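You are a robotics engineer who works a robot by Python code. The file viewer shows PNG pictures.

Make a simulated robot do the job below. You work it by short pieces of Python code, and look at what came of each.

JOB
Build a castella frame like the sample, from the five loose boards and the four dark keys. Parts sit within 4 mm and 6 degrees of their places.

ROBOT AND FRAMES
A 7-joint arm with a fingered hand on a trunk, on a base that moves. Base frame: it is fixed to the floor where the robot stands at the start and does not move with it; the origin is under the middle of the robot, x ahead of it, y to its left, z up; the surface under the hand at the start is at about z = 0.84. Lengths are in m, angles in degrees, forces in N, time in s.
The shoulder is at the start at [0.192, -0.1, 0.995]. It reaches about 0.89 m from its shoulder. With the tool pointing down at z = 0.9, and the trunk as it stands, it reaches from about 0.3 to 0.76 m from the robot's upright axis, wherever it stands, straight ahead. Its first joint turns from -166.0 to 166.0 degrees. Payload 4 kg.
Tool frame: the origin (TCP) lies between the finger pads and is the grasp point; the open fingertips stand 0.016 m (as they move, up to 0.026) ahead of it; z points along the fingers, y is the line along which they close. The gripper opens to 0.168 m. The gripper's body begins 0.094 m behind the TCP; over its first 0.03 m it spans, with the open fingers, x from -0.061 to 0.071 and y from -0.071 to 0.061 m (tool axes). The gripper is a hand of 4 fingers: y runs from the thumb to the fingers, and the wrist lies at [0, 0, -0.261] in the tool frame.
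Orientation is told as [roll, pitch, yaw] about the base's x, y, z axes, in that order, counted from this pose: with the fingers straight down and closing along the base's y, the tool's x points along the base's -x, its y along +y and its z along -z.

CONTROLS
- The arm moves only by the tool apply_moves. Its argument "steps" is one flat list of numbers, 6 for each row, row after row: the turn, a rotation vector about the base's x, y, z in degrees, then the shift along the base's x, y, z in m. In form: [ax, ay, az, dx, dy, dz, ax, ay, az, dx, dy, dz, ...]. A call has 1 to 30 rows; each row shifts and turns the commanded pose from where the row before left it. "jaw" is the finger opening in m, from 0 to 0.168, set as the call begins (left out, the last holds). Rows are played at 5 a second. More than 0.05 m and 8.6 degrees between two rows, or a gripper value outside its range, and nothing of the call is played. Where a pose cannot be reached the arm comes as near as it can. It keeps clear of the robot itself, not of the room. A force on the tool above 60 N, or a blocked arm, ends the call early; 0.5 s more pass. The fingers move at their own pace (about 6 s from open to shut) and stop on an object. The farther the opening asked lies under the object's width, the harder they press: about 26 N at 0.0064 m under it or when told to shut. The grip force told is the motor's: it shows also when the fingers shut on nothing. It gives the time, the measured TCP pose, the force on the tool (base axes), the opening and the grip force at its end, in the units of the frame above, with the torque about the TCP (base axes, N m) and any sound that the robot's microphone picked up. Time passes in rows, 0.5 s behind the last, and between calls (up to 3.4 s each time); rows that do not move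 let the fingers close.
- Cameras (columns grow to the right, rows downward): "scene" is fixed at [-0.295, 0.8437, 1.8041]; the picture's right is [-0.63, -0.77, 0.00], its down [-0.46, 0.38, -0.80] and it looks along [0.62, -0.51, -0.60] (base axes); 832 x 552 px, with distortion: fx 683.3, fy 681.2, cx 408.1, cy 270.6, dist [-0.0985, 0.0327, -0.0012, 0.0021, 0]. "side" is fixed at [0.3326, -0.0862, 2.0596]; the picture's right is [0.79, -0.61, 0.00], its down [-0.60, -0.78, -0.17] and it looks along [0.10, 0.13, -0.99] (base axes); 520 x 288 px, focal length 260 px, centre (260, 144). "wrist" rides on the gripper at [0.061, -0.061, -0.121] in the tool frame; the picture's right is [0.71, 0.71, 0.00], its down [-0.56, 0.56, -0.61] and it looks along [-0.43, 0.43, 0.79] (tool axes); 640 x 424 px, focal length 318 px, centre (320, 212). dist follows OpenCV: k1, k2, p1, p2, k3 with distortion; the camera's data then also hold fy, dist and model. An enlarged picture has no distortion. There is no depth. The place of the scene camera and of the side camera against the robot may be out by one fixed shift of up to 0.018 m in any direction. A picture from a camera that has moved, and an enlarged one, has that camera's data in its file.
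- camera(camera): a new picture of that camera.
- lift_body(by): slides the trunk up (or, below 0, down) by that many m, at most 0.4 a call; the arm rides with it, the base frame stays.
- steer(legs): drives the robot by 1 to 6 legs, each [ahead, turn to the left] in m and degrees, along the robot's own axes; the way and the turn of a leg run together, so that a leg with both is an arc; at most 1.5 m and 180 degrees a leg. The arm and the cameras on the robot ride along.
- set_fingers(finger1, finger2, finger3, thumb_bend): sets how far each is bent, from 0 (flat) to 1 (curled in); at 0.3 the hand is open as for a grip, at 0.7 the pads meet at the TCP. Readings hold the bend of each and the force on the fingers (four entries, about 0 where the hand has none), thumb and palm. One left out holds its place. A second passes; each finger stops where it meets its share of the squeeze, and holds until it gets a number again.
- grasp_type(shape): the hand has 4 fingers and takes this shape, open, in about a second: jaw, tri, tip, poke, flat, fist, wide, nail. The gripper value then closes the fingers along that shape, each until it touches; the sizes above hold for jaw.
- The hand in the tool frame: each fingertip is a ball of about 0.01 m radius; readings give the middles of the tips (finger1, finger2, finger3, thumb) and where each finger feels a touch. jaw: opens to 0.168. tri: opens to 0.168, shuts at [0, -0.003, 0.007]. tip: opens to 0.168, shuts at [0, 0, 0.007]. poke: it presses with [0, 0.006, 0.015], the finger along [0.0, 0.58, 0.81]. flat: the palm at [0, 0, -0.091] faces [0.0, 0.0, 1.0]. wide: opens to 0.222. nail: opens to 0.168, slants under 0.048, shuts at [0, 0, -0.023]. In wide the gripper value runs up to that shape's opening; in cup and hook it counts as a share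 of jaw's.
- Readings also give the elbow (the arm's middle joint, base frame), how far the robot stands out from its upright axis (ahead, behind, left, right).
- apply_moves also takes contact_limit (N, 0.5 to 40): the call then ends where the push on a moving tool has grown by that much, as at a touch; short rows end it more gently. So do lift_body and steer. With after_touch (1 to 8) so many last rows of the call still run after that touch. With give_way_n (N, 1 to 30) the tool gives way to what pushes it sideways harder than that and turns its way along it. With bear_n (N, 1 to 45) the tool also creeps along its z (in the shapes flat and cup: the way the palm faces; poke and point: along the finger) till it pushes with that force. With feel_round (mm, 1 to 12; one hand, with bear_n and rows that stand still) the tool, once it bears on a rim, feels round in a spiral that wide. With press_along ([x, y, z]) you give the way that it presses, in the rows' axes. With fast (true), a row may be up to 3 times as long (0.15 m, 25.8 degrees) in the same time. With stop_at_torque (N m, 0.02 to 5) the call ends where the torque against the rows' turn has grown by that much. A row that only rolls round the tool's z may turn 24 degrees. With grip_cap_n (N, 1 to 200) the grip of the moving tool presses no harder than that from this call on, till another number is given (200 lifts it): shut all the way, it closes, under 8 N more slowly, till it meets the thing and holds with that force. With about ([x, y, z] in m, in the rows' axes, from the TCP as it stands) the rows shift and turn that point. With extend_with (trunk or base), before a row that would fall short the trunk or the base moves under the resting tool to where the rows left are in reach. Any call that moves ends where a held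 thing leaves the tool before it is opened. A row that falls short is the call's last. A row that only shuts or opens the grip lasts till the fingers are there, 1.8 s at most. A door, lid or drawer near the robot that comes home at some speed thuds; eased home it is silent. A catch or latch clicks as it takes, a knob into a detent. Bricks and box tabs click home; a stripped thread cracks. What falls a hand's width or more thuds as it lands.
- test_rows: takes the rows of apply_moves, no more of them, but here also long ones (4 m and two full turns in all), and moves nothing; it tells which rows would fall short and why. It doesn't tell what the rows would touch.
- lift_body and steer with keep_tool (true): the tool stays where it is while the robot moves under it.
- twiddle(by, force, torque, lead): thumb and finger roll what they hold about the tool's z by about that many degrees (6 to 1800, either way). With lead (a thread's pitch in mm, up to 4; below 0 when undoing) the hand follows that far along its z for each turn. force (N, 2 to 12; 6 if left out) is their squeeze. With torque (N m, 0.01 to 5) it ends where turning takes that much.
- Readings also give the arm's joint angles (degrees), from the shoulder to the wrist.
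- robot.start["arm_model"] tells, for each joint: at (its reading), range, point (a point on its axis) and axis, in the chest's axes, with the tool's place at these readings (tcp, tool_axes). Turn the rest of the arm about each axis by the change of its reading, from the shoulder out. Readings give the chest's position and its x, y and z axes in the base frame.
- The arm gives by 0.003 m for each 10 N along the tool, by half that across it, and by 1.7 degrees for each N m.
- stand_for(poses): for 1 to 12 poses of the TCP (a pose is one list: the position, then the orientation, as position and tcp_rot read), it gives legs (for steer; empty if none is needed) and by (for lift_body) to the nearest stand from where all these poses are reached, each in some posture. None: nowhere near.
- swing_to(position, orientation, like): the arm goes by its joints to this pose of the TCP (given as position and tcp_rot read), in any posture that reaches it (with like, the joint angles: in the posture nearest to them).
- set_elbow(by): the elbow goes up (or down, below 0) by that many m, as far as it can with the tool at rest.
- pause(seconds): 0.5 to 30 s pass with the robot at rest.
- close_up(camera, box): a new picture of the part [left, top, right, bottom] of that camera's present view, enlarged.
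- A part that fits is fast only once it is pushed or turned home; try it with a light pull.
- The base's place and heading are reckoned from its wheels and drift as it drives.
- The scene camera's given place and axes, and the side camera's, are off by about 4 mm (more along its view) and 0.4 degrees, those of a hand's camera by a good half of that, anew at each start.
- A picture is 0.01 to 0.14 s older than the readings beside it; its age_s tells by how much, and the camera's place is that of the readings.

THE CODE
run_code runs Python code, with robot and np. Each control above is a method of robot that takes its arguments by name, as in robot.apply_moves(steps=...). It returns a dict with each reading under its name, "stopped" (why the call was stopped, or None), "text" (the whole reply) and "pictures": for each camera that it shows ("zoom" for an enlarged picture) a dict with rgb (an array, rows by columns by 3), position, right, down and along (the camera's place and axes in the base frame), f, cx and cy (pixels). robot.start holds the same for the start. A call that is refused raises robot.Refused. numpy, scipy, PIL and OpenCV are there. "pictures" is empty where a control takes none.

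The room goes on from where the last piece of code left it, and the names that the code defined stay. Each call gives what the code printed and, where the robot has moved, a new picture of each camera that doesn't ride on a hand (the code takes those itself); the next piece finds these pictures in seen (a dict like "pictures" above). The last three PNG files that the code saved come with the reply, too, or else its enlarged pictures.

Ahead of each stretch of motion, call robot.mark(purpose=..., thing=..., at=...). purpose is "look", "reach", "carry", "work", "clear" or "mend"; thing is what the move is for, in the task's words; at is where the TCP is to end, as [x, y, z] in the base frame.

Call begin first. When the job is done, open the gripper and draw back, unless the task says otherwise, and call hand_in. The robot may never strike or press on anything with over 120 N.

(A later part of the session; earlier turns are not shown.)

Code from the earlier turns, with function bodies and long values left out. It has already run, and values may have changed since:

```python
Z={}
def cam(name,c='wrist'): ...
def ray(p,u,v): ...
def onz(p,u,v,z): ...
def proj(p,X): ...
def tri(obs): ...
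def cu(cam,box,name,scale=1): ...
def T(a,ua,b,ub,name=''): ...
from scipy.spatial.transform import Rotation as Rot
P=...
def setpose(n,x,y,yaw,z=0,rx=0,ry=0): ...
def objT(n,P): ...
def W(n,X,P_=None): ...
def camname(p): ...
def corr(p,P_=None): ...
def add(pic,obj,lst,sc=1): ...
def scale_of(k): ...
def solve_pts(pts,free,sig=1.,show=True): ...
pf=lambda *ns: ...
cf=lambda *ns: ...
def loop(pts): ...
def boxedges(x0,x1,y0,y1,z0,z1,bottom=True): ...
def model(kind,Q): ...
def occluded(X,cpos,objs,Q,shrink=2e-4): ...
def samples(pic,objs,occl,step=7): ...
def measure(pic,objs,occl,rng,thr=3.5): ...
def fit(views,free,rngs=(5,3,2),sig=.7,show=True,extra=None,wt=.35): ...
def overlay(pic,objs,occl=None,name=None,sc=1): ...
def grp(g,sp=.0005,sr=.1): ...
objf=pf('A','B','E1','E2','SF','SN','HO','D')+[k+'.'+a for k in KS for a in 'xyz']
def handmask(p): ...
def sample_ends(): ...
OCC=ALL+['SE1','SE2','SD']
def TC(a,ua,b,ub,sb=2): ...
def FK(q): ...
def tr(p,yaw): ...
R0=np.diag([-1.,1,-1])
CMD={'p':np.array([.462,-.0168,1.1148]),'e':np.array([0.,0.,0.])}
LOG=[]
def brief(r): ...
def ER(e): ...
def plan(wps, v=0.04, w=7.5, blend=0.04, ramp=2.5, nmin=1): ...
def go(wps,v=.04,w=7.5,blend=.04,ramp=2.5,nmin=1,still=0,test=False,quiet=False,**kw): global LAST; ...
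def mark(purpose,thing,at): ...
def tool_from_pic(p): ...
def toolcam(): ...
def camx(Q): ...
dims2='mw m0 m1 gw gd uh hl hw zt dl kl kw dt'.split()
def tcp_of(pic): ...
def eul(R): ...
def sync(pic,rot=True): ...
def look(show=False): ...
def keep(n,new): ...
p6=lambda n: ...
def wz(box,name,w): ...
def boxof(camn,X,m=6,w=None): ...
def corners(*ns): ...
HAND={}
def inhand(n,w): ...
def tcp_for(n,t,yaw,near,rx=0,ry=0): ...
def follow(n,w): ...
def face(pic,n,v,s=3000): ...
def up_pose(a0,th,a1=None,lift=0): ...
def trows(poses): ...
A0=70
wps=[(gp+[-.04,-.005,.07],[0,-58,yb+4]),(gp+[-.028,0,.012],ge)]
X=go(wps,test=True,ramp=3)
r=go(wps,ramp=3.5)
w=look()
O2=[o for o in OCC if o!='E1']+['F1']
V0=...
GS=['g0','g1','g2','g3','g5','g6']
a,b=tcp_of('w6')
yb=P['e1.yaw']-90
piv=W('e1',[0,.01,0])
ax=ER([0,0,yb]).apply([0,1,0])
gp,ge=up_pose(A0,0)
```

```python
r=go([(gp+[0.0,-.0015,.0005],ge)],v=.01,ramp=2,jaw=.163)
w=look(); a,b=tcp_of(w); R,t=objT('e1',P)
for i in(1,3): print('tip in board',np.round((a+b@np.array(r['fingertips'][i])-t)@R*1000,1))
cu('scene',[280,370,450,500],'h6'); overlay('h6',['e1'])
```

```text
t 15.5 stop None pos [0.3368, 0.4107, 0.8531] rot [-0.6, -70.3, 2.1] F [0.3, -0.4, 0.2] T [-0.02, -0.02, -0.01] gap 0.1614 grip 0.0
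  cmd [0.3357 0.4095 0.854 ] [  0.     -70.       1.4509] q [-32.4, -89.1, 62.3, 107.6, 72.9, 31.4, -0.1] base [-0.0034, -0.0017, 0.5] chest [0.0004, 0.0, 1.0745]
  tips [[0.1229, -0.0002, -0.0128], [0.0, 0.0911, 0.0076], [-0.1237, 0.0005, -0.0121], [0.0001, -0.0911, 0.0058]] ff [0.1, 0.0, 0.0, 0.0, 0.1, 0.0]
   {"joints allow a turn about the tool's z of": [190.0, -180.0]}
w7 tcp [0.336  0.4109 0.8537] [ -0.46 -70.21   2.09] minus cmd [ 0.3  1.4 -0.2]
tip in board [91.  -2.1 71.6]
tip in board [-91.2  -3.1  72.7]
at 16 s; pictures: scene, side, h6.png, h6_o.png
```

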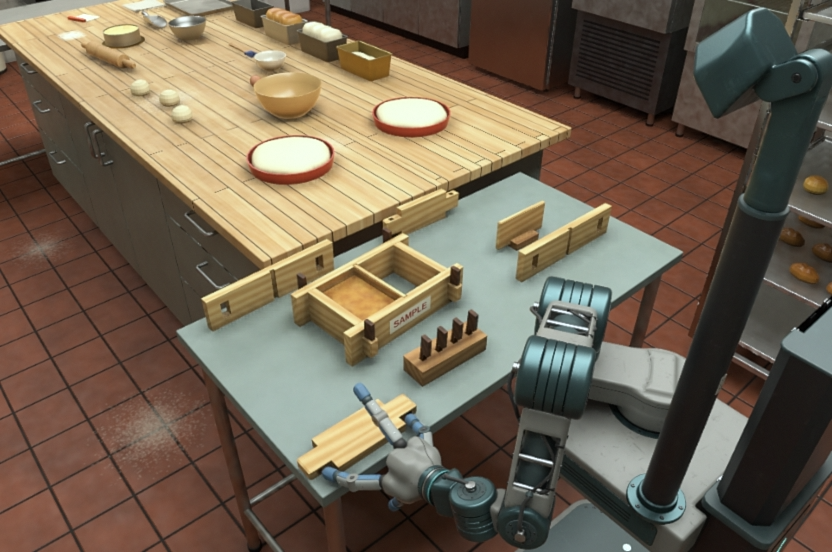

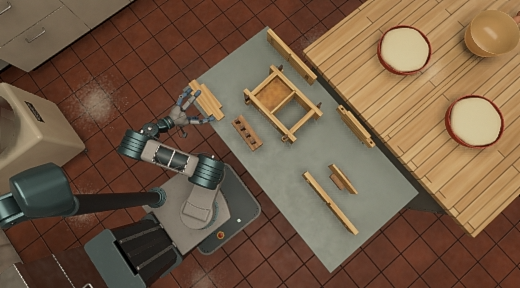

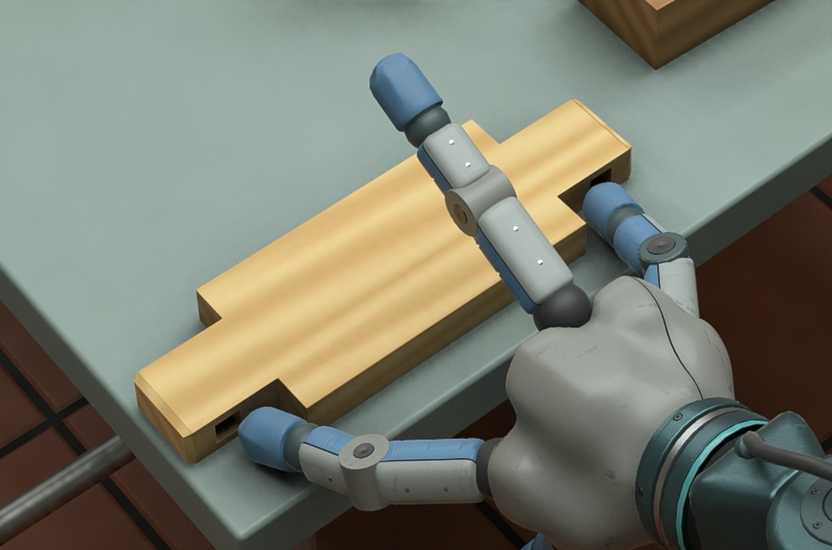

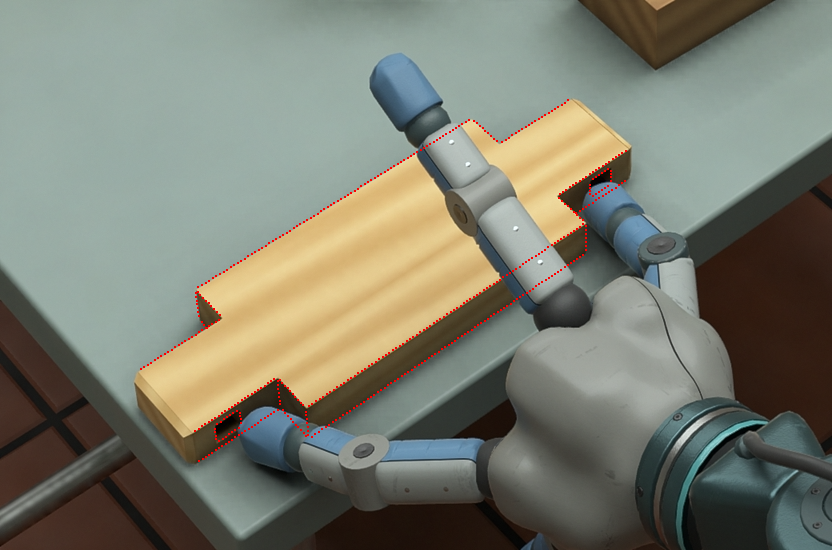

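```python
def grip(jaw,n=1,**kw):
    global LAST
    r=robot.apply_moves(steps=[0.]*(6*n),jaw=jaw,**kw); LAST=r; brief(r); return r
r=grip(0,1,grip_cap_n=12)
w=look(); a,b=tcp_of(w); R,t=objT('e1',P)
for i in(1,3): print('tip in board',np.round((a+b@np.array(r['fingertips'][i])-t)@R*1000,1))
cu('scene',[280,370,450,500],'h7'); overlay('h7',['e1'])
```

```text
t 17.1 stop None pos [0.3369, 0.4106, 0.8533] rot [-0.3, -70.1, 2.2] F [0.3, -0.8, 0.8] T [0.04, 0.01, -0.02] gap 0.1463 grip 11.9
  cmd [0.3357 0.4095 0.854 ] [  0.     -70.       1.4509] q [-32.3, -89.2, 62.2, 107.7, 72.8, 31.3, -0.1] base [-0.0034, -0.0017, 0.5] chest [0.0003, -0.0001, 1.0746]
  tips [[0.111, 0.0003, -0.0019], [0.0001, 0.0832, 0.0069], [-0.1115, 0.0001, -0.002], [-0.0005, -0.0804, 0.0072]] ff [0.0, 13.5, 0.1, 0.0, 13.3, 0.0]
   {'mean force': [0.11, 0.11, 0.15], 'touch': [None, [0.0004, 0.0764, 0.0001], None, [0.0006, -0.0735, 0.0004]], "joints allow a turn about the tool's z of": [190.0, -180.0]}
w8 tcp [0.3361 0.4108 0.8539] [ -0.33 -70.18   2.05] minus cmd [ 0.4  1.3 -0. ]
tip in board [83.  -2.5 72.4]
tip in board [-80.6  -3.2  71.1]
at 17 s; pictures: scene, side, h7.png, h7_o.png
```

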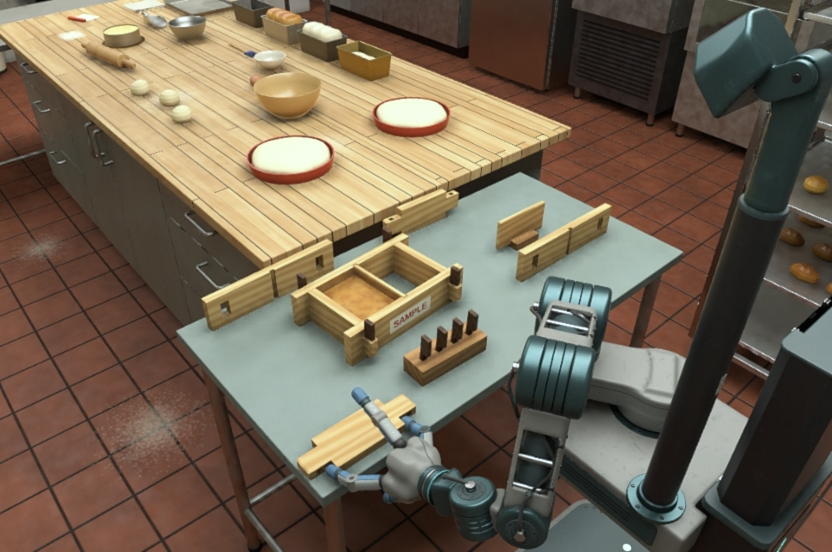

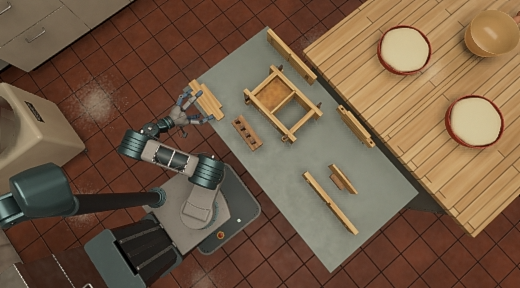

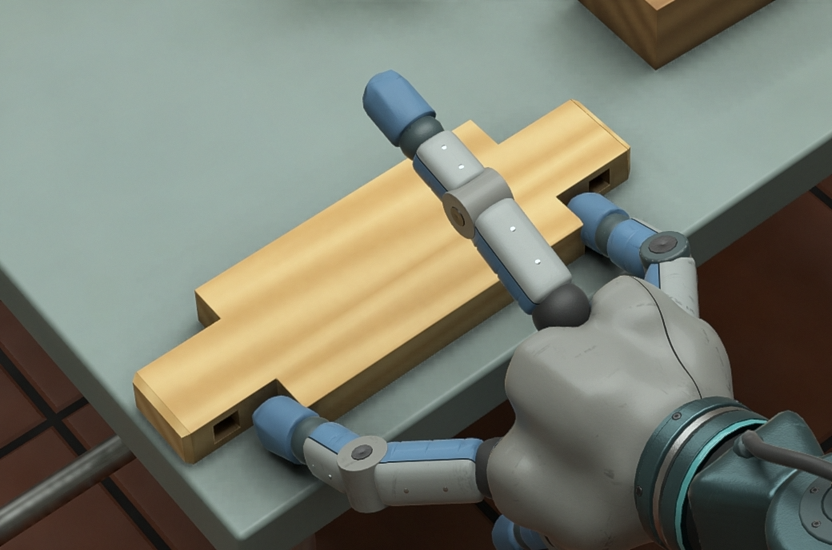

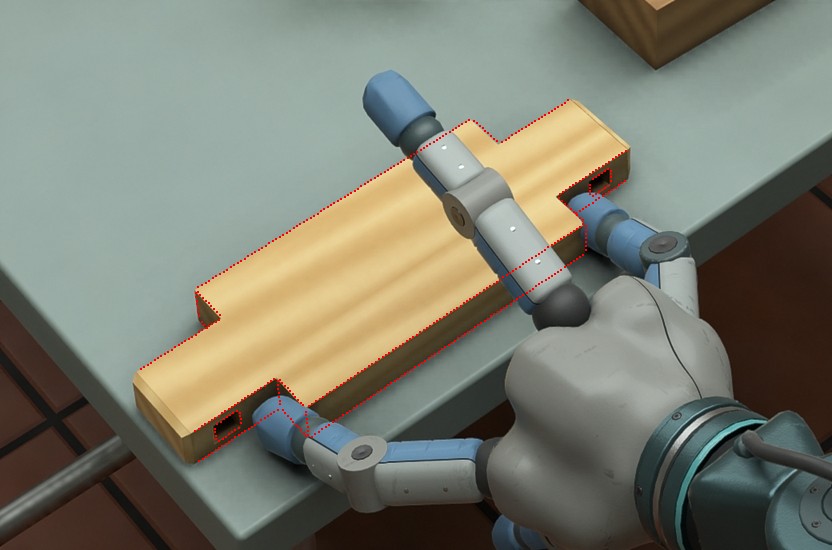

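```python
off=CMD['p']-gp
r=go([(up_pose(A0,th)[0]+off,up_pose(A0,th)[1]) for th in range(10,71,10)],w=6,ramp=2,blend=.005)
w=look()
def rolled(th):
    t=piv+Rot.from_rotvec(ax*th,degrees=True).apply(W('F1',[0,0,0])-piv); setpose('e1',t[0],t[1]+.001,P['F1.yaw'],t[2]-P['zt'],-90+th,0)
rolled(70)
cu('scene',[270,340,440,480],'h8'); overlay('h8',['e1']); overlay(w,['e1'],sc=2)
```

```text
t 20.3 stop None pos [0.4009, 0.4126, 0.9193] rot [0.2, -0.1, 1.4] F [0.5, 1.7, -0.2] T [0.0, 0.04, 0.01] gap 0.1463 grip 11.6
  cmd [0.4012 0.4111 0.9184] [0.     0.     1.4509] q [-6.7, -59.1, 29.7, 88.8, 0.1, 61.3, -25.7] base [-0.0034, -0.0017, 0.5] chest [0.0017, 0.0002, 1.0739]
  tips [[0.0965, -0.0001, 0.0054], [0.0001, 0.0832, 0.0069], [-0.0978, 0.0004, 0.0047], [-0.0005, -0.0804, 0.0072]] ff [0.1, 13.1, 0.1, 0.1, 13.2, 0.0]
   {'touch': [None, [-0.0008, 0.075, -0.0003], None, [-0.0002, -0.0741, 0.0007]], "joints allow a turn about the tool's z of": [200.0, -140.0]}
w9 tcp [0.4009 0.414  0.9183] [ 0.31 -0.14  1.46] minus cmd [-0.3  2.8 -0.1]
at 20 s; pictures: scene, side, h8.png, h8_o.png, w9_o.png
```

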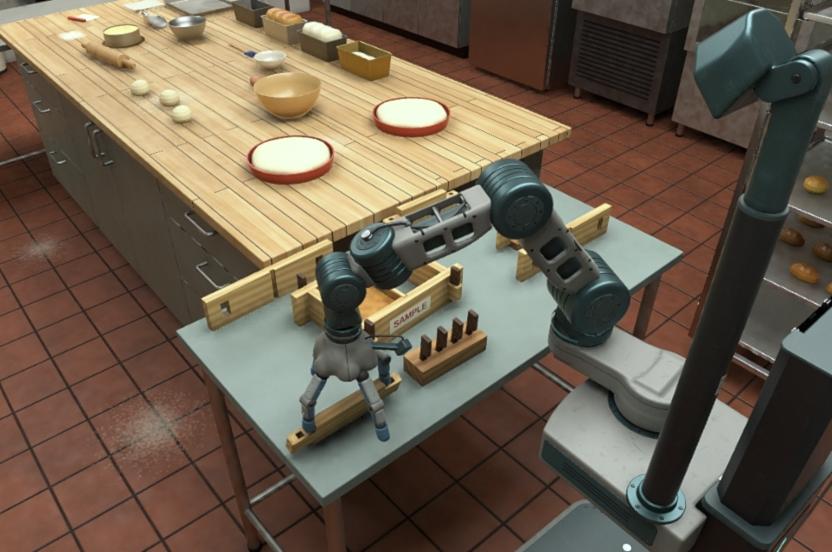

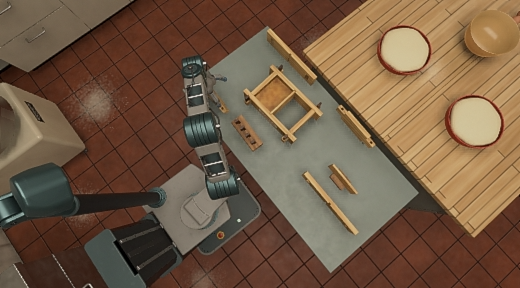

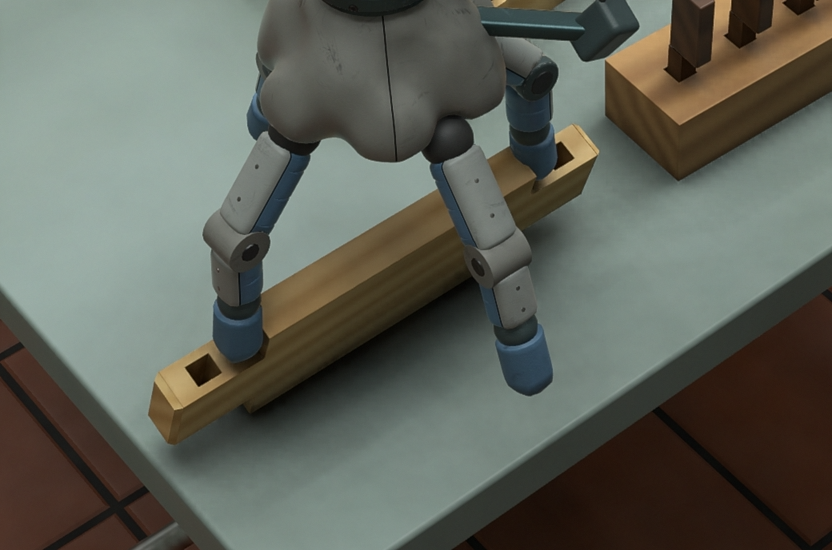

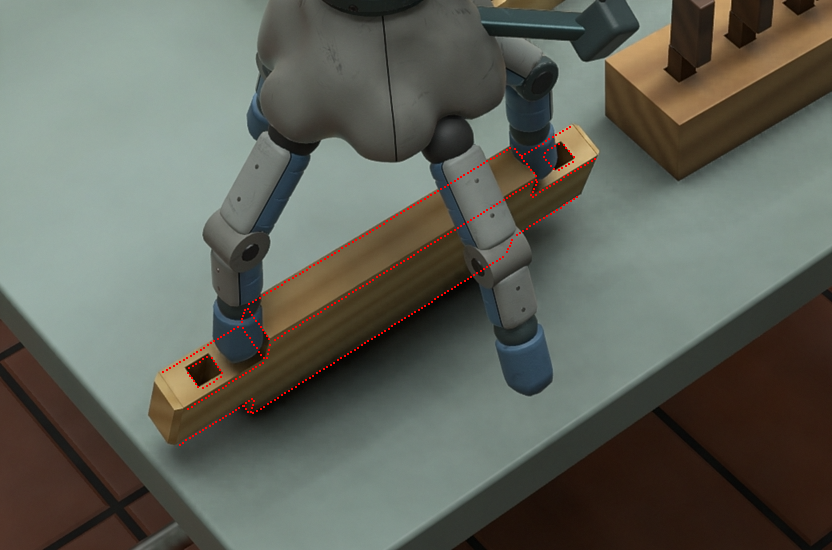

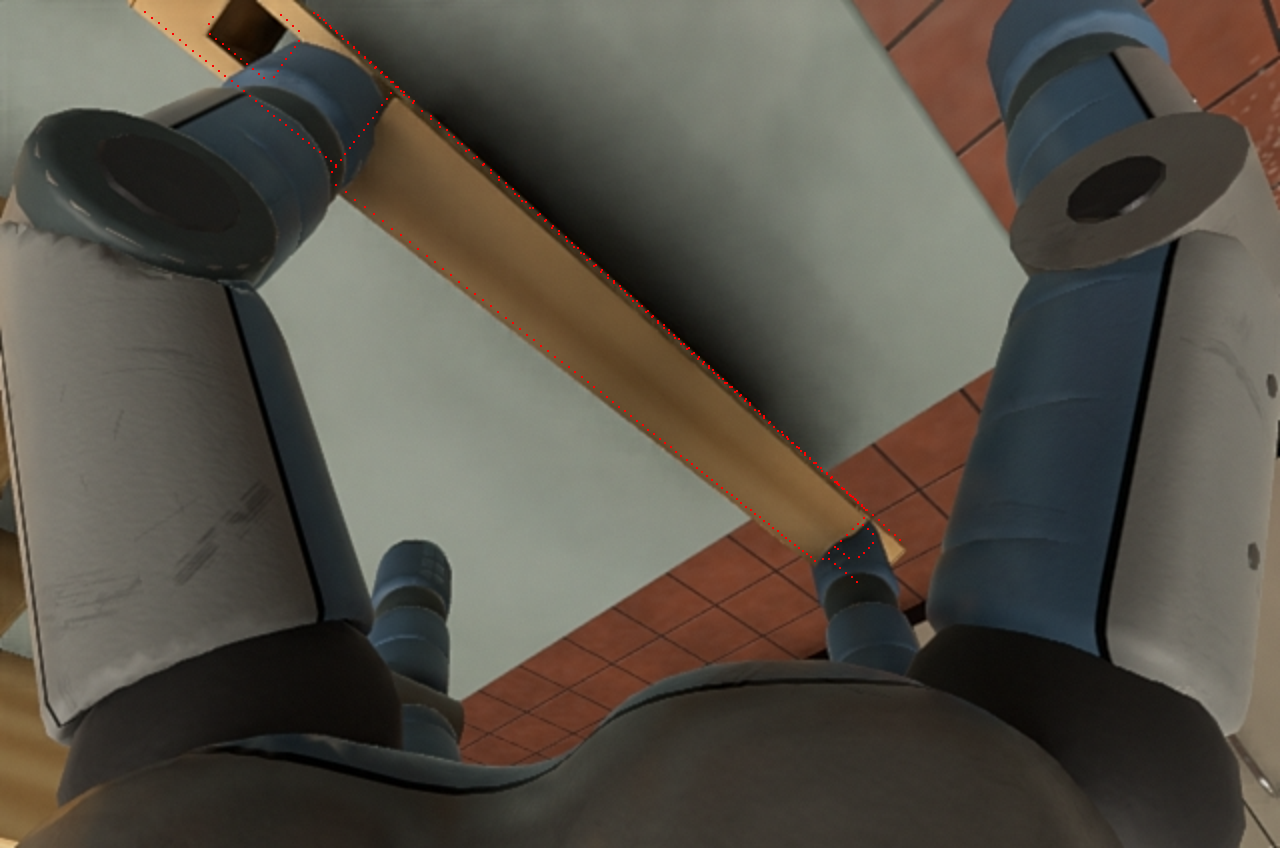

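```python
r=go([(up_pose(A0,th)[0]+off,up_pose(A0,th)[1]) for th in (77,84,90)],w=5,ramp=2,blend=.005)
w=look(); rolled(90)
cu('scene',[265,335,435,475],'h9')
fit([('h9',['e1'],['e1']),(w,['e1'],['e1'])],p6('e1')+cf(Z[w]['grp'][0]),rngs=(6,3,2),sig=1)
overlay('h9',['e1'])
```

```text
t 21.9 stop None pos [0.4289, 0.414, 0.9189] rot [0.2, 19.9, 1.5] F [0.6, 0.0, 0.1] T [0.16, 0.01, -0.05] gap 0.1461 grip 11.4
  cmd [0.429  0.4118 0.9181] [ 0.     20.      1.4509] q [-27.3, -12.4, 44.8, 69.4, -56.3, 75.1, 1.9] base [-0.0034, -0.0017, 0.5] chest [0.0016, 0.0001, 1.0739]
  tips [[0.0965, -0.0001, 0.0054], [0.0001, 0.0832, 0.0069], [-0.0978, 0.0004, 0.0047], [-0.0005, -0.0804, 0.0072]] ff [0.0, 13.1, 0.1, 0.0, 13.1, 0.1]
   {'touch': [None, [0.0002, 0.0761, -0.0002], None, [-0.0003, -0.0744, 0.0006]], "joints allow a turn about the tool's z of": [180.0, -200.0]}
w10 tcp [0.4293 0.414  0.9176] [ 0.23 19.88  1.49] minus cmd [ 0.3  2.1 -0.6]
n 376 med px 0.23
e1.x=427.2(0.5), e1.y=414.3(0.4), e1.z=-0.4(0.7), e1.yaw=91.23(0.14), e1.rx=-0.58(0.21), e1.ry=0.10(0.21), g10.x=0.1(0.4), g10.y=0.0(0.4), g10.z=0.1(0.5), g10.rx=0.01(0.09), g10.ry=0.02(0.09), g10.rz=-0.01(0.09)
at 22 s; pictures: scene, side, h9.png, h9_o.png
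```

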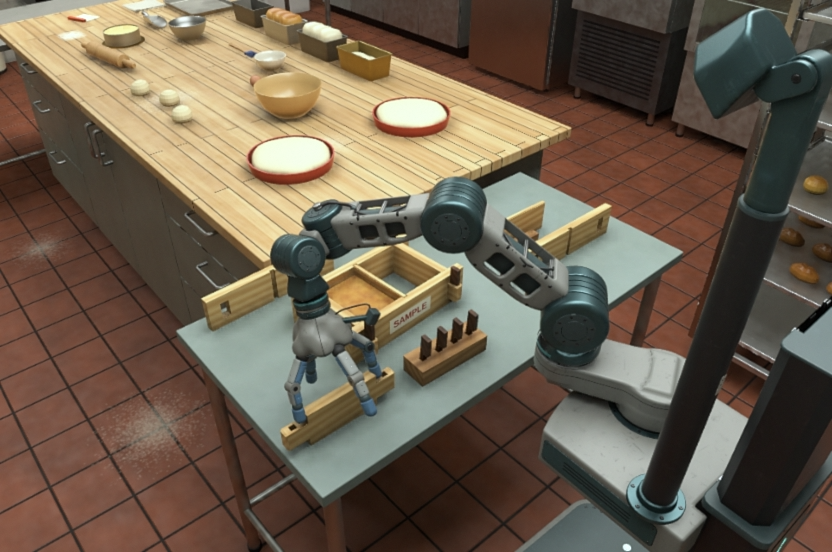

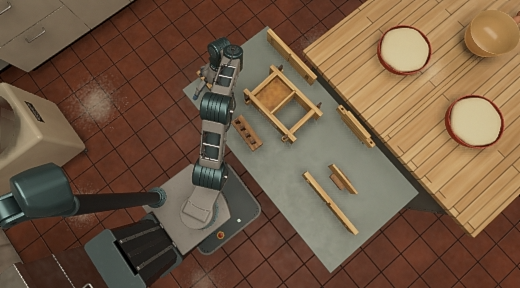

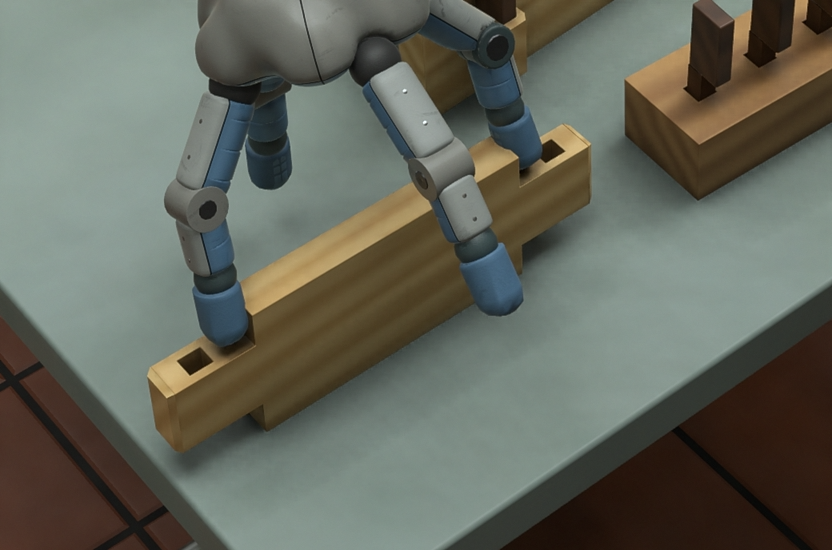

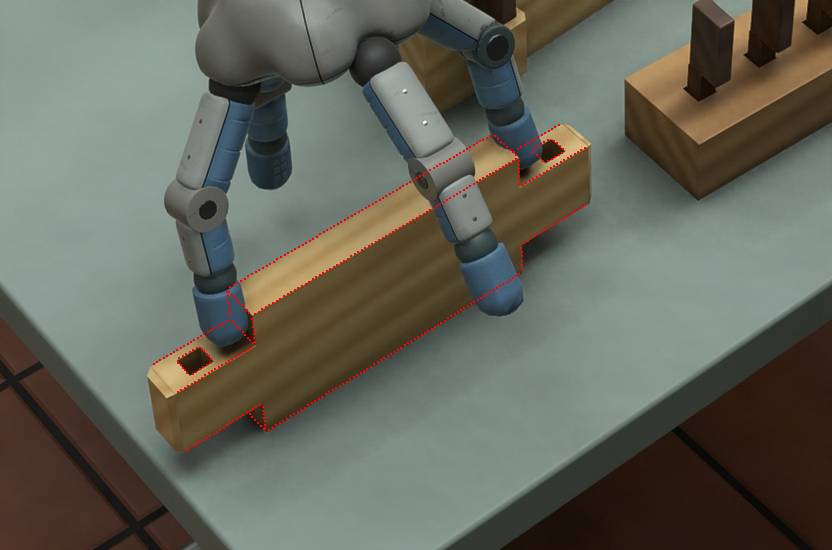

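```python
for p,e,r in LOG: print(r['clock'],r['shape'],r['bend'],r['finger_gap'],r['finger_force'],r['fingertips'][0],r['fingertips'][1],r['wrist_force'],r['ft_torque'])
print(LAST['text'])
```

```text
3.4 jaw [0.54, 0.54, 0.54, 0.55] 0.0649 0.1 [0.0422, 0.0, 0.0072] [-0.0003, 0.042, 0.007] [-0.5, 0.3, 0.3] [-0.04, 0.01, 0.0]
4.9 jaw [0.57, 0.57, 0.57, 0.57] 0.0554 0.1 [0.038, 0.0, 0.0067] [-0.0001, 0.0388, 0.0073] [-0.5, 0.6, -0.6] [0.0, 0.01, 0.02]
5.6 jaw [0.6, 0.6, 0.6, 0.59] 0.0455 0.0 [0.0315, 0.0001, 0.0054] [0.0003, 0.0308, 0.0053] [0.1, 0.6, 0.6] [0.0, 0.02, 0.0]
7.8 jaw [0.63, 0.63, 0.65, 0.63] 0.0301 26.3 [0.0228, 0.0005, 0.0065] [0.0, 0.0241, 0.0061] [0.6, -0.3, -0.5] [0.02, 0.01, 0.0]
9.5 jaw [0.68, 0.68, 0.68, 0.66] 0.0165 0.1 [0.0152, -0.0002, 0.0048] [-0.0004, 0.0155, 0.005] [-0.2, -0.4, 0.5] [0.02, -0.03, 0.01]
14.2 tip [0.04, 0.3, 0.04, 0.31] 0.1665 0.0 [0.1229, -0.0002, -0.0128] [-0.0003, 0.0939, 0.0066] [0.5, -0.9, -0.4] [0.0, -0.03, -0.03]
15.5 tip [0.04, 0.31, 0.05, 0.32] 0.1614 0.0 [0.1229, -0.0002, -0.0128] [0.0, 0.0911, 0.0076] [0.3, -0.4, 0.2] [-0.02, -0.02, -0.01]
20.3 tip [0.28, 0.35, 0.27, 0.36] 0.1463 11.6 [0.0965, -0.0001, 0.0054] [0.0001, 0.0832, 0.0069] [0.5, 1.7, -0.2] [0.0, 0.04, 0.01]
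21.9 tip [0.28, 0.35, 0.27, 0.36] 0.1461 11.4 [0.0965, -0.0001, 0.0054] [0.0001, 0.0832, 0.0069] [0.6, 0.0, 0.1] [0.16, 0.01, -0.05]
clock: 21.9
position: [0.4289, 0.414, 0.9189]
tcp_rot: [0.2, 19.9, 1.5]
wrist_force: [0.6, 0.0, 0.1]
ft_torque: [0.16, 0.01, -0.05]
finger_gap: 0.1461
finger_force: 11.4
shape: tip
bend: [0.28, 0.35, 0.27, 0.36]
finger forces: [0.0, 13.1, 0.1, 0.0, 13.1, 0.1]
fingertips: [[0.0965, -0.0001, 0.0054], [0.0001, 0.0832, 0.0069], [-0.0978, 0.0004, 0.0047], [-0.0005, -0.0804, 0.0072]]
touch: [-, [0.0002, 0.0761, -0.0002], -, [-0.0003, -0.0744, 0.0006]]
joint angles: [-27.3, -12.4, 44.8, 69.4, -56.3, 75.1, 1.9]
elbow: [0.3673, 0.2094, 1.2375]
joints allow a turn about the tool's z of: [180.0, -200.0]
trunk travel left (down, up): [-0.559, 0.031]
robot x, y, heading: [-0.0034, -0.0017, 0.5]
stands out: [0.58, 0.255, 0.51, 0.267]
chest position: [0.0016, 0.0001, 1.0739]
chest axes: [[1.0, 0.0, 0.0], [0.0, 1.0, 0.0], [0.0, 0.0, 1.0]]
at 22 s; pictures: none, as the robot has not moved
```

```python
P['e1.z']=0;P['e1.rx']=0;P['e1.ry']=0;P['e1.x']-=.0003
g=W('e1',[0,0,.052]); yaw=P['e1.yaw']-45
mark('mend','end board',g)
r=robot.grasp_type(shape='jaw'); brief(r)
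BIAS=np.array([0,-.0015,.0003])
r=go([(CMD['p']+[0,0,.012],[0,12,yb+4]),(g+BIAS+[0,0,.03],[0,0,yaw-10]),(g+BIAS,yaw)],v=.008,w=5,ramp=2,blend=.012,jaw=.058)
w=look()
cu('scene',[265,335,435,475],'h10')
fit([('h10',['e1'],['e1']),(w,['e1'],['e1'])],pf('e1')+cf(Z[w]['grp'][0]),rngs=(5,3,2),sig=1)
a,b=tcp_of(w); R,t=objT('e1',P); print('in board',(a-t)@R,eul(b))
overlay(w,['e1'],sc=2)
```

```text
t 22.8 stop None pos [0.4293, 0.4146, 0.9182] rot [-0.1, 20.0, 1.5] F [-1.0, -0.4, 0.4] T [-0.02, 0.01, 0.02] gap 0.167 grip 0.0
  cmd [0.429  0.4118 0.9181] [ 0.     20.      1.4509] q [-27.5, -12.3, 44.9, 69.3, -56.4, 75.3, 2.0] base [-0.0034, -0.0017, 0.5] chest [0.0016, 0.0002, 1.0739]
  tips [[0.094, 0.0, 0.0073], [-0.0001, 0.0917, 0.0065], [-0.0941, 0.0001, 0.007], [-0.0001, -0.0923, 0.0068]] ff [0.0, 0.0, 0.0, 0.0, 0.1, 0.0]
t 25.9 stop None pos [0.4291, 0.4135, 0.8924] rot [0.2, 0.1, 46.3] F [-0.2, 0.1, 0.3] T [-0.04, 0.02, 0.02] gap 0.0601 grip 0.2
  cmd [0.4269 0.4128 0.8912] [ 0.      0.     46.2335] q [10.1, -75.2, 45.3, 68.5, -0.3, 66.3, -71.0] base [-0.0034, -0.0017, 0.5] chest [-0.0004, 0.0008, 1.076]
  tips [[0.0394, 0.0, 0.0066], [0.0004, 0.0413, 0.0068], [-0.0396, 0.0001, 0.0075], [0.0002, -0.0398, 0.0072]] ff [0.0, 0.0, 0.0, 0.0, 0.1, 0.1]
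   {"joints allow a turn about the tool's z of": [240.0, -100.0]}
w11 tcp [0.427  0.4136 0.8907] [ 0.13  0.14 46.4 ] minus cmd [ 0.1  0.8 -0.5]
n 100 med px 0.54
e1.x=427.7(0.3), e1.y=413.9(0.3), e1.yaw=92.01(0.26), g11.x=-0.1(0.4), g11.y=-0.1(0.3), g11.z=-0.0(0.5), g11.rx=-0.01(0.10), g11.ry=0.01(0.10), g11.rz=0.01(0.10)
in board [-0.0003  0.0008  0.0518] [ 0.1305  0.1478 46.4115]
at 26 s; pictures: scene, side, h10.png, w11_o.png
```

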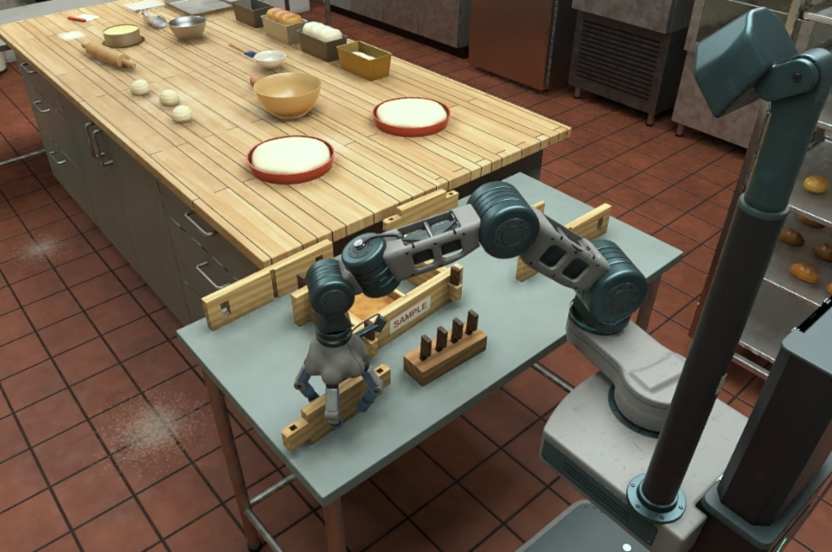

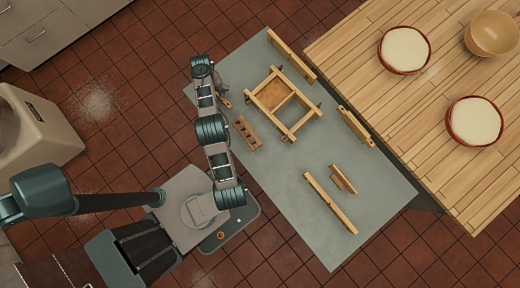

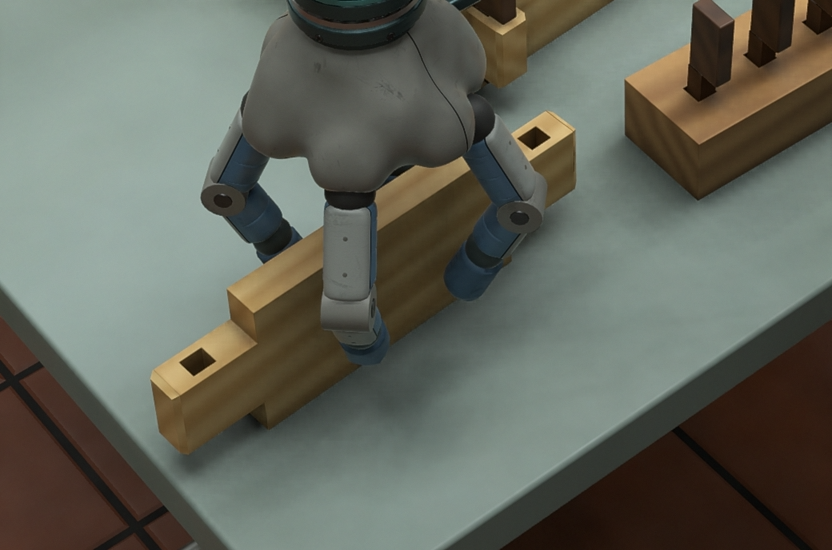

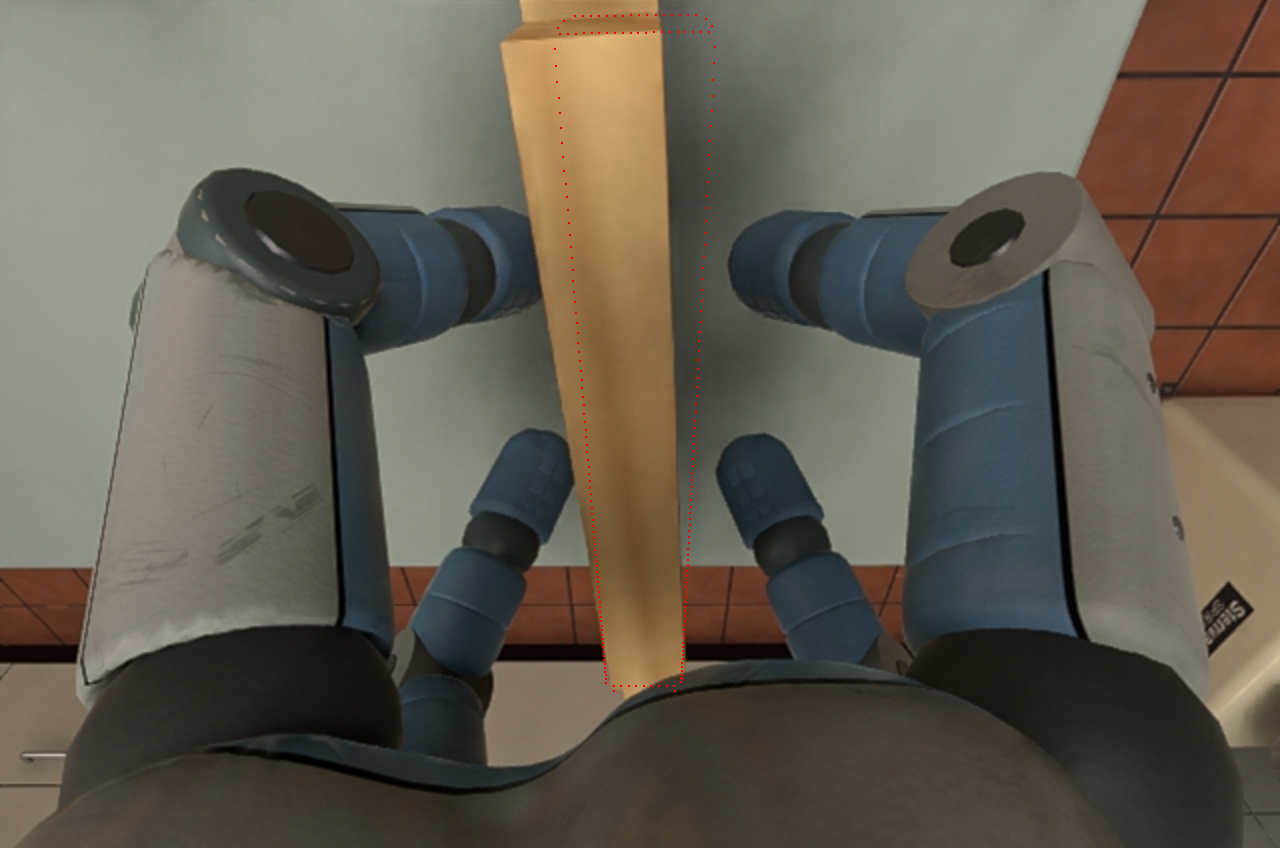

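```python
P['e1.x']+=.0033;P['e1.yaw']+=2.4
fit([('h10',['e1'],['e1']),(w,['e1'],['e1'])],pf('e1')+cf(Z[w]['grp'][0]),rngs=(6,3,2),sig=1.5)
a,b=tcp_of(w); R,t=objT('e1',P); print('in board',(a-t)@R,eul(b))
g=W('e1',[0,0,.052]); yaw=P['e1.yaw']-45
r=go([(g+[-.0004,-.001,.0003],yaw-.1)],v=.003,w=2,ramp=0,jaw=.048)
w=look()
fit([(w,['e1'],['e1'])],cf(Z[w]['grp'][0]),rngs=(5,3,2),sig=1.5)
a,b=tcp_of(w); R,t=objT('e1',P); print('in board',(a-t)@R,eul(b))
overlay(w,['e1'],sc=2)
```

```text
n 289 med px 0.17
e1.x=431.4(0.2), e1.y=414.2(0.3), e1.yaw=94.83(0.13), g11.x=0.5(0.3), g11.y=0.1(0.3), g11.z=0.0(0.5), g11.rx=0.01(0.10), g11.ry=-0.03(0.10), g11.rz=-0.03(0.09)
in board [-0.0002  0.0039  0.0519] [ 0.1127  0.1124 46.3732]
t 26.9 stop None pos [0.4317, 0.4153, 0.8916] rot [0.1, 0.1, 49.5] F [0.0, -0.7, -0.6] T [0.01, 0.0, 0.01] gap 0.0459 grip 0.1
  cmd [0.431  0.4132 0.8912] [ 0.      0.     49.7334] q [9.7, -74.4, 45.6, 67.9, -0.3, 66.7, -74.6] base [-0.0034, -0.0017, 0.5] chest [-0.0004, 0.0008, 1.076]
  tips [[0.031, -0.0003, 0.0057], [0.0002, 0.0328, 0.0053], [-0.0314, -0.0008, 0.0068], [0.0, -0.032, 0.0063]] ff [0.1, 0.0, 0.1, 0.1, 0.1, 0.0]
   {"joints allow a turn about the tool's z of": [250.0, -90.0]}
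w12 tcp [0.4307 0.4145 0.8899] [ 0.    0.05 49.74] minus cmd [-0.3  1.3 -1.2]
n 102 med px 0.41
g12.x=0.3(0.2), g12.y=0.3(0.3), g12.z=0.1(0.5), g12.rx=0.02(0.10), g12.ry=-0.02(0.10), g12.rz=-0.04(0.09)
in board [0.0006 0.0002 0.0512] [-0.0019  0.0224 49.7015]
at 27 s; pictures: scene, side, w12_o.png
```

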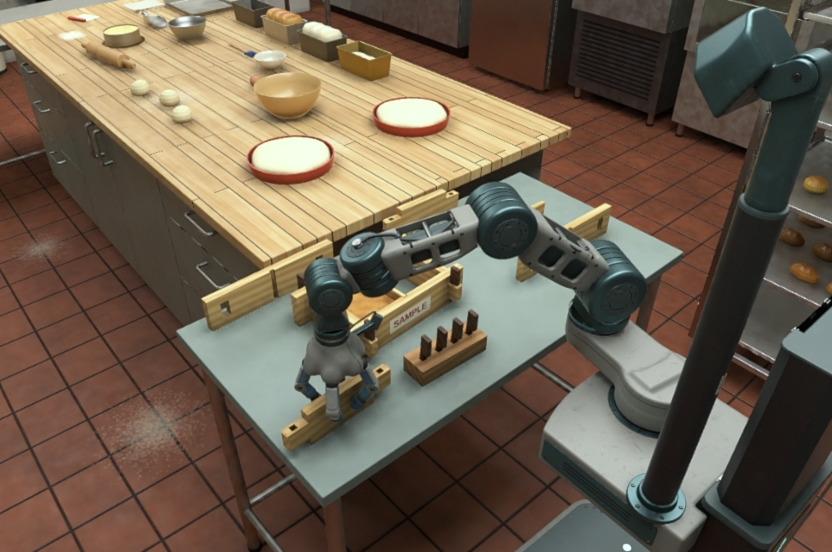

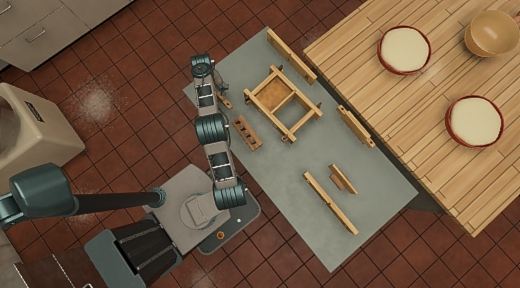

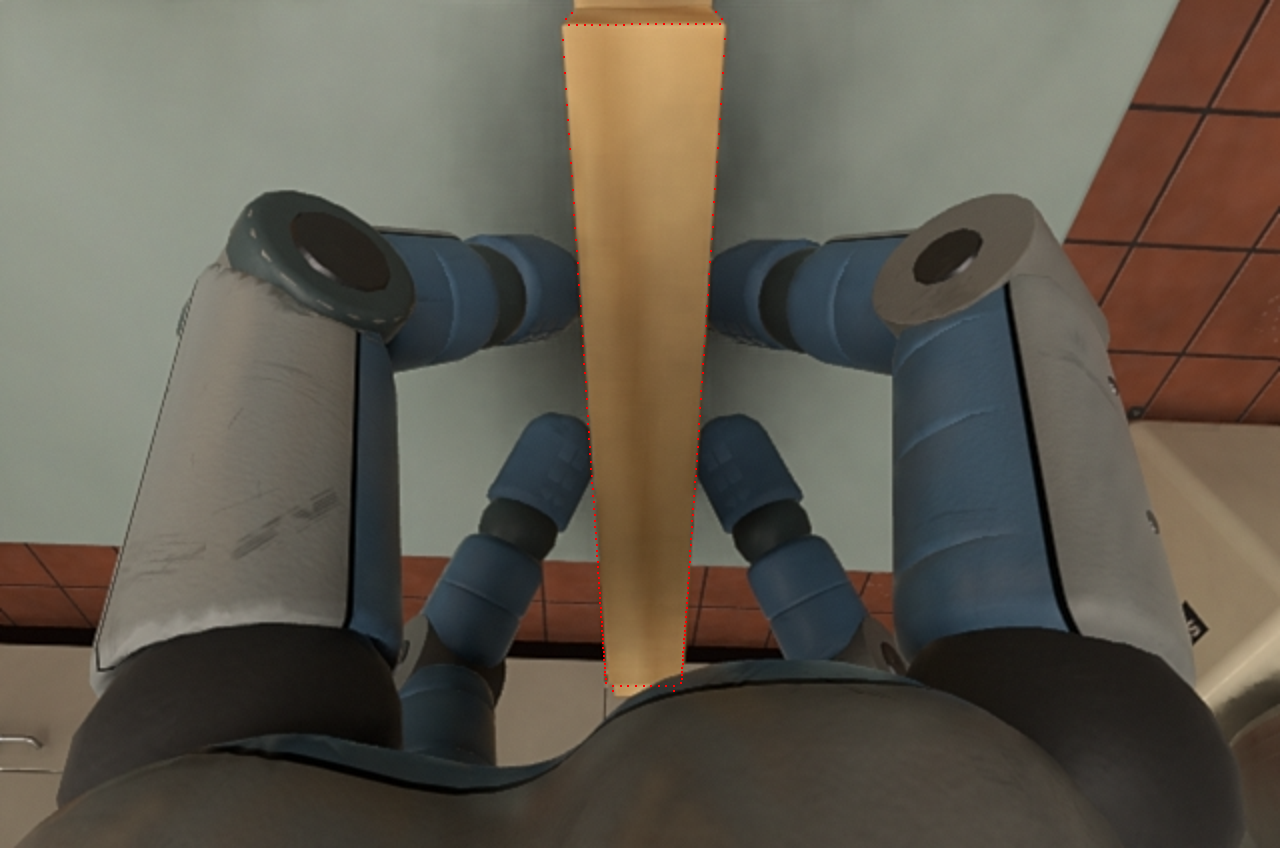

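```python
r=grip(0,1,grip_cap_n=13)
def held(n,box=None,rngs=(6,3,2),zooms=([260,0,400,90],[270,290,380,360]),free=None,occ=None):
    w=look()
    if n in HAND: follow(n,w)
    o=[n]+(occ or [])
    cu('scene',box or boxof('scene',corners(n),8),w+'s')
    vs=[(w,[n],o),(w+'s',[n],o)]
    fr=(free or p6(n))+cf(Z[w]['grp'][0])
    fit(vs,fr,rngs=rngs,sig=1.2,show=False)
    for i,z in enumerate(zooms): wz(z,w+'z%d'%i,w); vs.append((w+'z%d'%i,[n],o))
    fit(vs,fr,rngs=(5,3,2),show=[n]); inhand(n,w); return w
HAND.pop('e1'); P['e1.z']=.001
w=held('e1')
r=go([(CMD['p']+[0,0,.008],CMD['e'])],v=.004,ramp=0,still=7)
w2=held('e1')
overlay(w2,['e1'],sc=2); overlay(w2+'s',['e1'])
```

```text
t 28.3 stop None pos [0.4313, 0.4129, 0.891] rot [0.1, 0.1, 49.5] F [-0.4, -0.2, 0.3] T [-0.05, -0.01, 0.03] gap 0.0324 grip 12.8
  cmd [0.431  0.4132 0.8912] [ 0.      0.     49.7334] q [9.7, -74.4, 45.6, 67.9, -0.3, 66.6, -74.6] base [-0.0034, -0.0017, 0.5] chest [-0.0003, 0.0009, 1.076]
  tips [[0.0242, -0.0004, 0.0059], [0.0001, 0.0243, 0.0063], [-0.0232, 0.0001, 0.0061], [0.0, -0.0241, 0.006]] ff [11.7, 9.9, 9.8, 0.1, 11.9, 0.0]
   {'mean force': [-0.18, -0.09, -0.08], 'touch': [[0.0187, -0.0053, 0.0061], [-0.0047, 0.0186, 0.0059], [-0.0191, 0.0053, 0.0058], [0.0049, -0.0188, 0.0055]], "joints allow a turn about the tool's z of": [250.0, -90.0]}
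w13 tcp [0.431  0.4145 0.891 ] [ 0.04  0.06 49.48] minus cmd [ 0.   1.3 -0.2]
n 664 med px 0.21
e1.x=431.3(0.3), e1.y=414.8(0.3), e1.z=0.6(0.4), e1.yaw=94.54(0.07), e1.rx=-0.32(0.10), e1.ry=0.18(0.08)
tcp in e1 [ 0.2 -0.  51.4] tool rot in obj [  0.49   0.11 -45.11]
t 30.4 stop None pos [0.4326, 0.4145, 0.8993] rot [0.1, 0.1, 49.5] F [-0.3, -0.3, -1.0] T [-0.01, 0.02, 0.02] gap 0.0324 grip 13.6
  cmd [0.431  0.4132 0.8992] [ 0.      0.     49.7334] q [9.3, -73.9, 45.0, 67.4, -0.3, 67.7, -74.7] base [-0.0034, -0.0017, 0.5] chest [-0.0003, 0.0009, 1.076]
  tips [[0.0242, -0.0004, 0.0059], [0.0001, 0.0243, 0.0063], [-0.0232, 0.0001, 0.0061], [0.0, -0.0241, 0.006]] ff [11.9, 10.0, 9.7, 0.1, 11.8, 0.0]
   {'mean force': [-0.01, 0.18, -1.26], 'touch': [[0.0194, -0.0052, 0.0062], [-0.0057, 0.0185, 0.0065], [-0.0185, 0.0052, 0.0063], [0.0046, -0.0185, 0.0066]], "joints allow a turn about the tool's z of": [250.0, -90.0]}
w14 tcp [0.4317 0.4164 0.8989] [ 0.07  0.05 49.62] minus cmd [ 0.7  3.2 -0.2]
n 654 med px 0.18
e1.x=431.8(0.3), e1.y=416.2(0.2), e1.z=8.9(0.4), e1.yaw=94.75(0.06), e1.rx=-0.32(0.09), e1.ry=-0.11(0.08)
tcp in e1 [ 0. -0. 51.] tool rot in obj [  0.2    0.37 -45.12]
at 30 s; pictures: scene, side, w14z1.png, w14_o.png, w14s_o.png
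```

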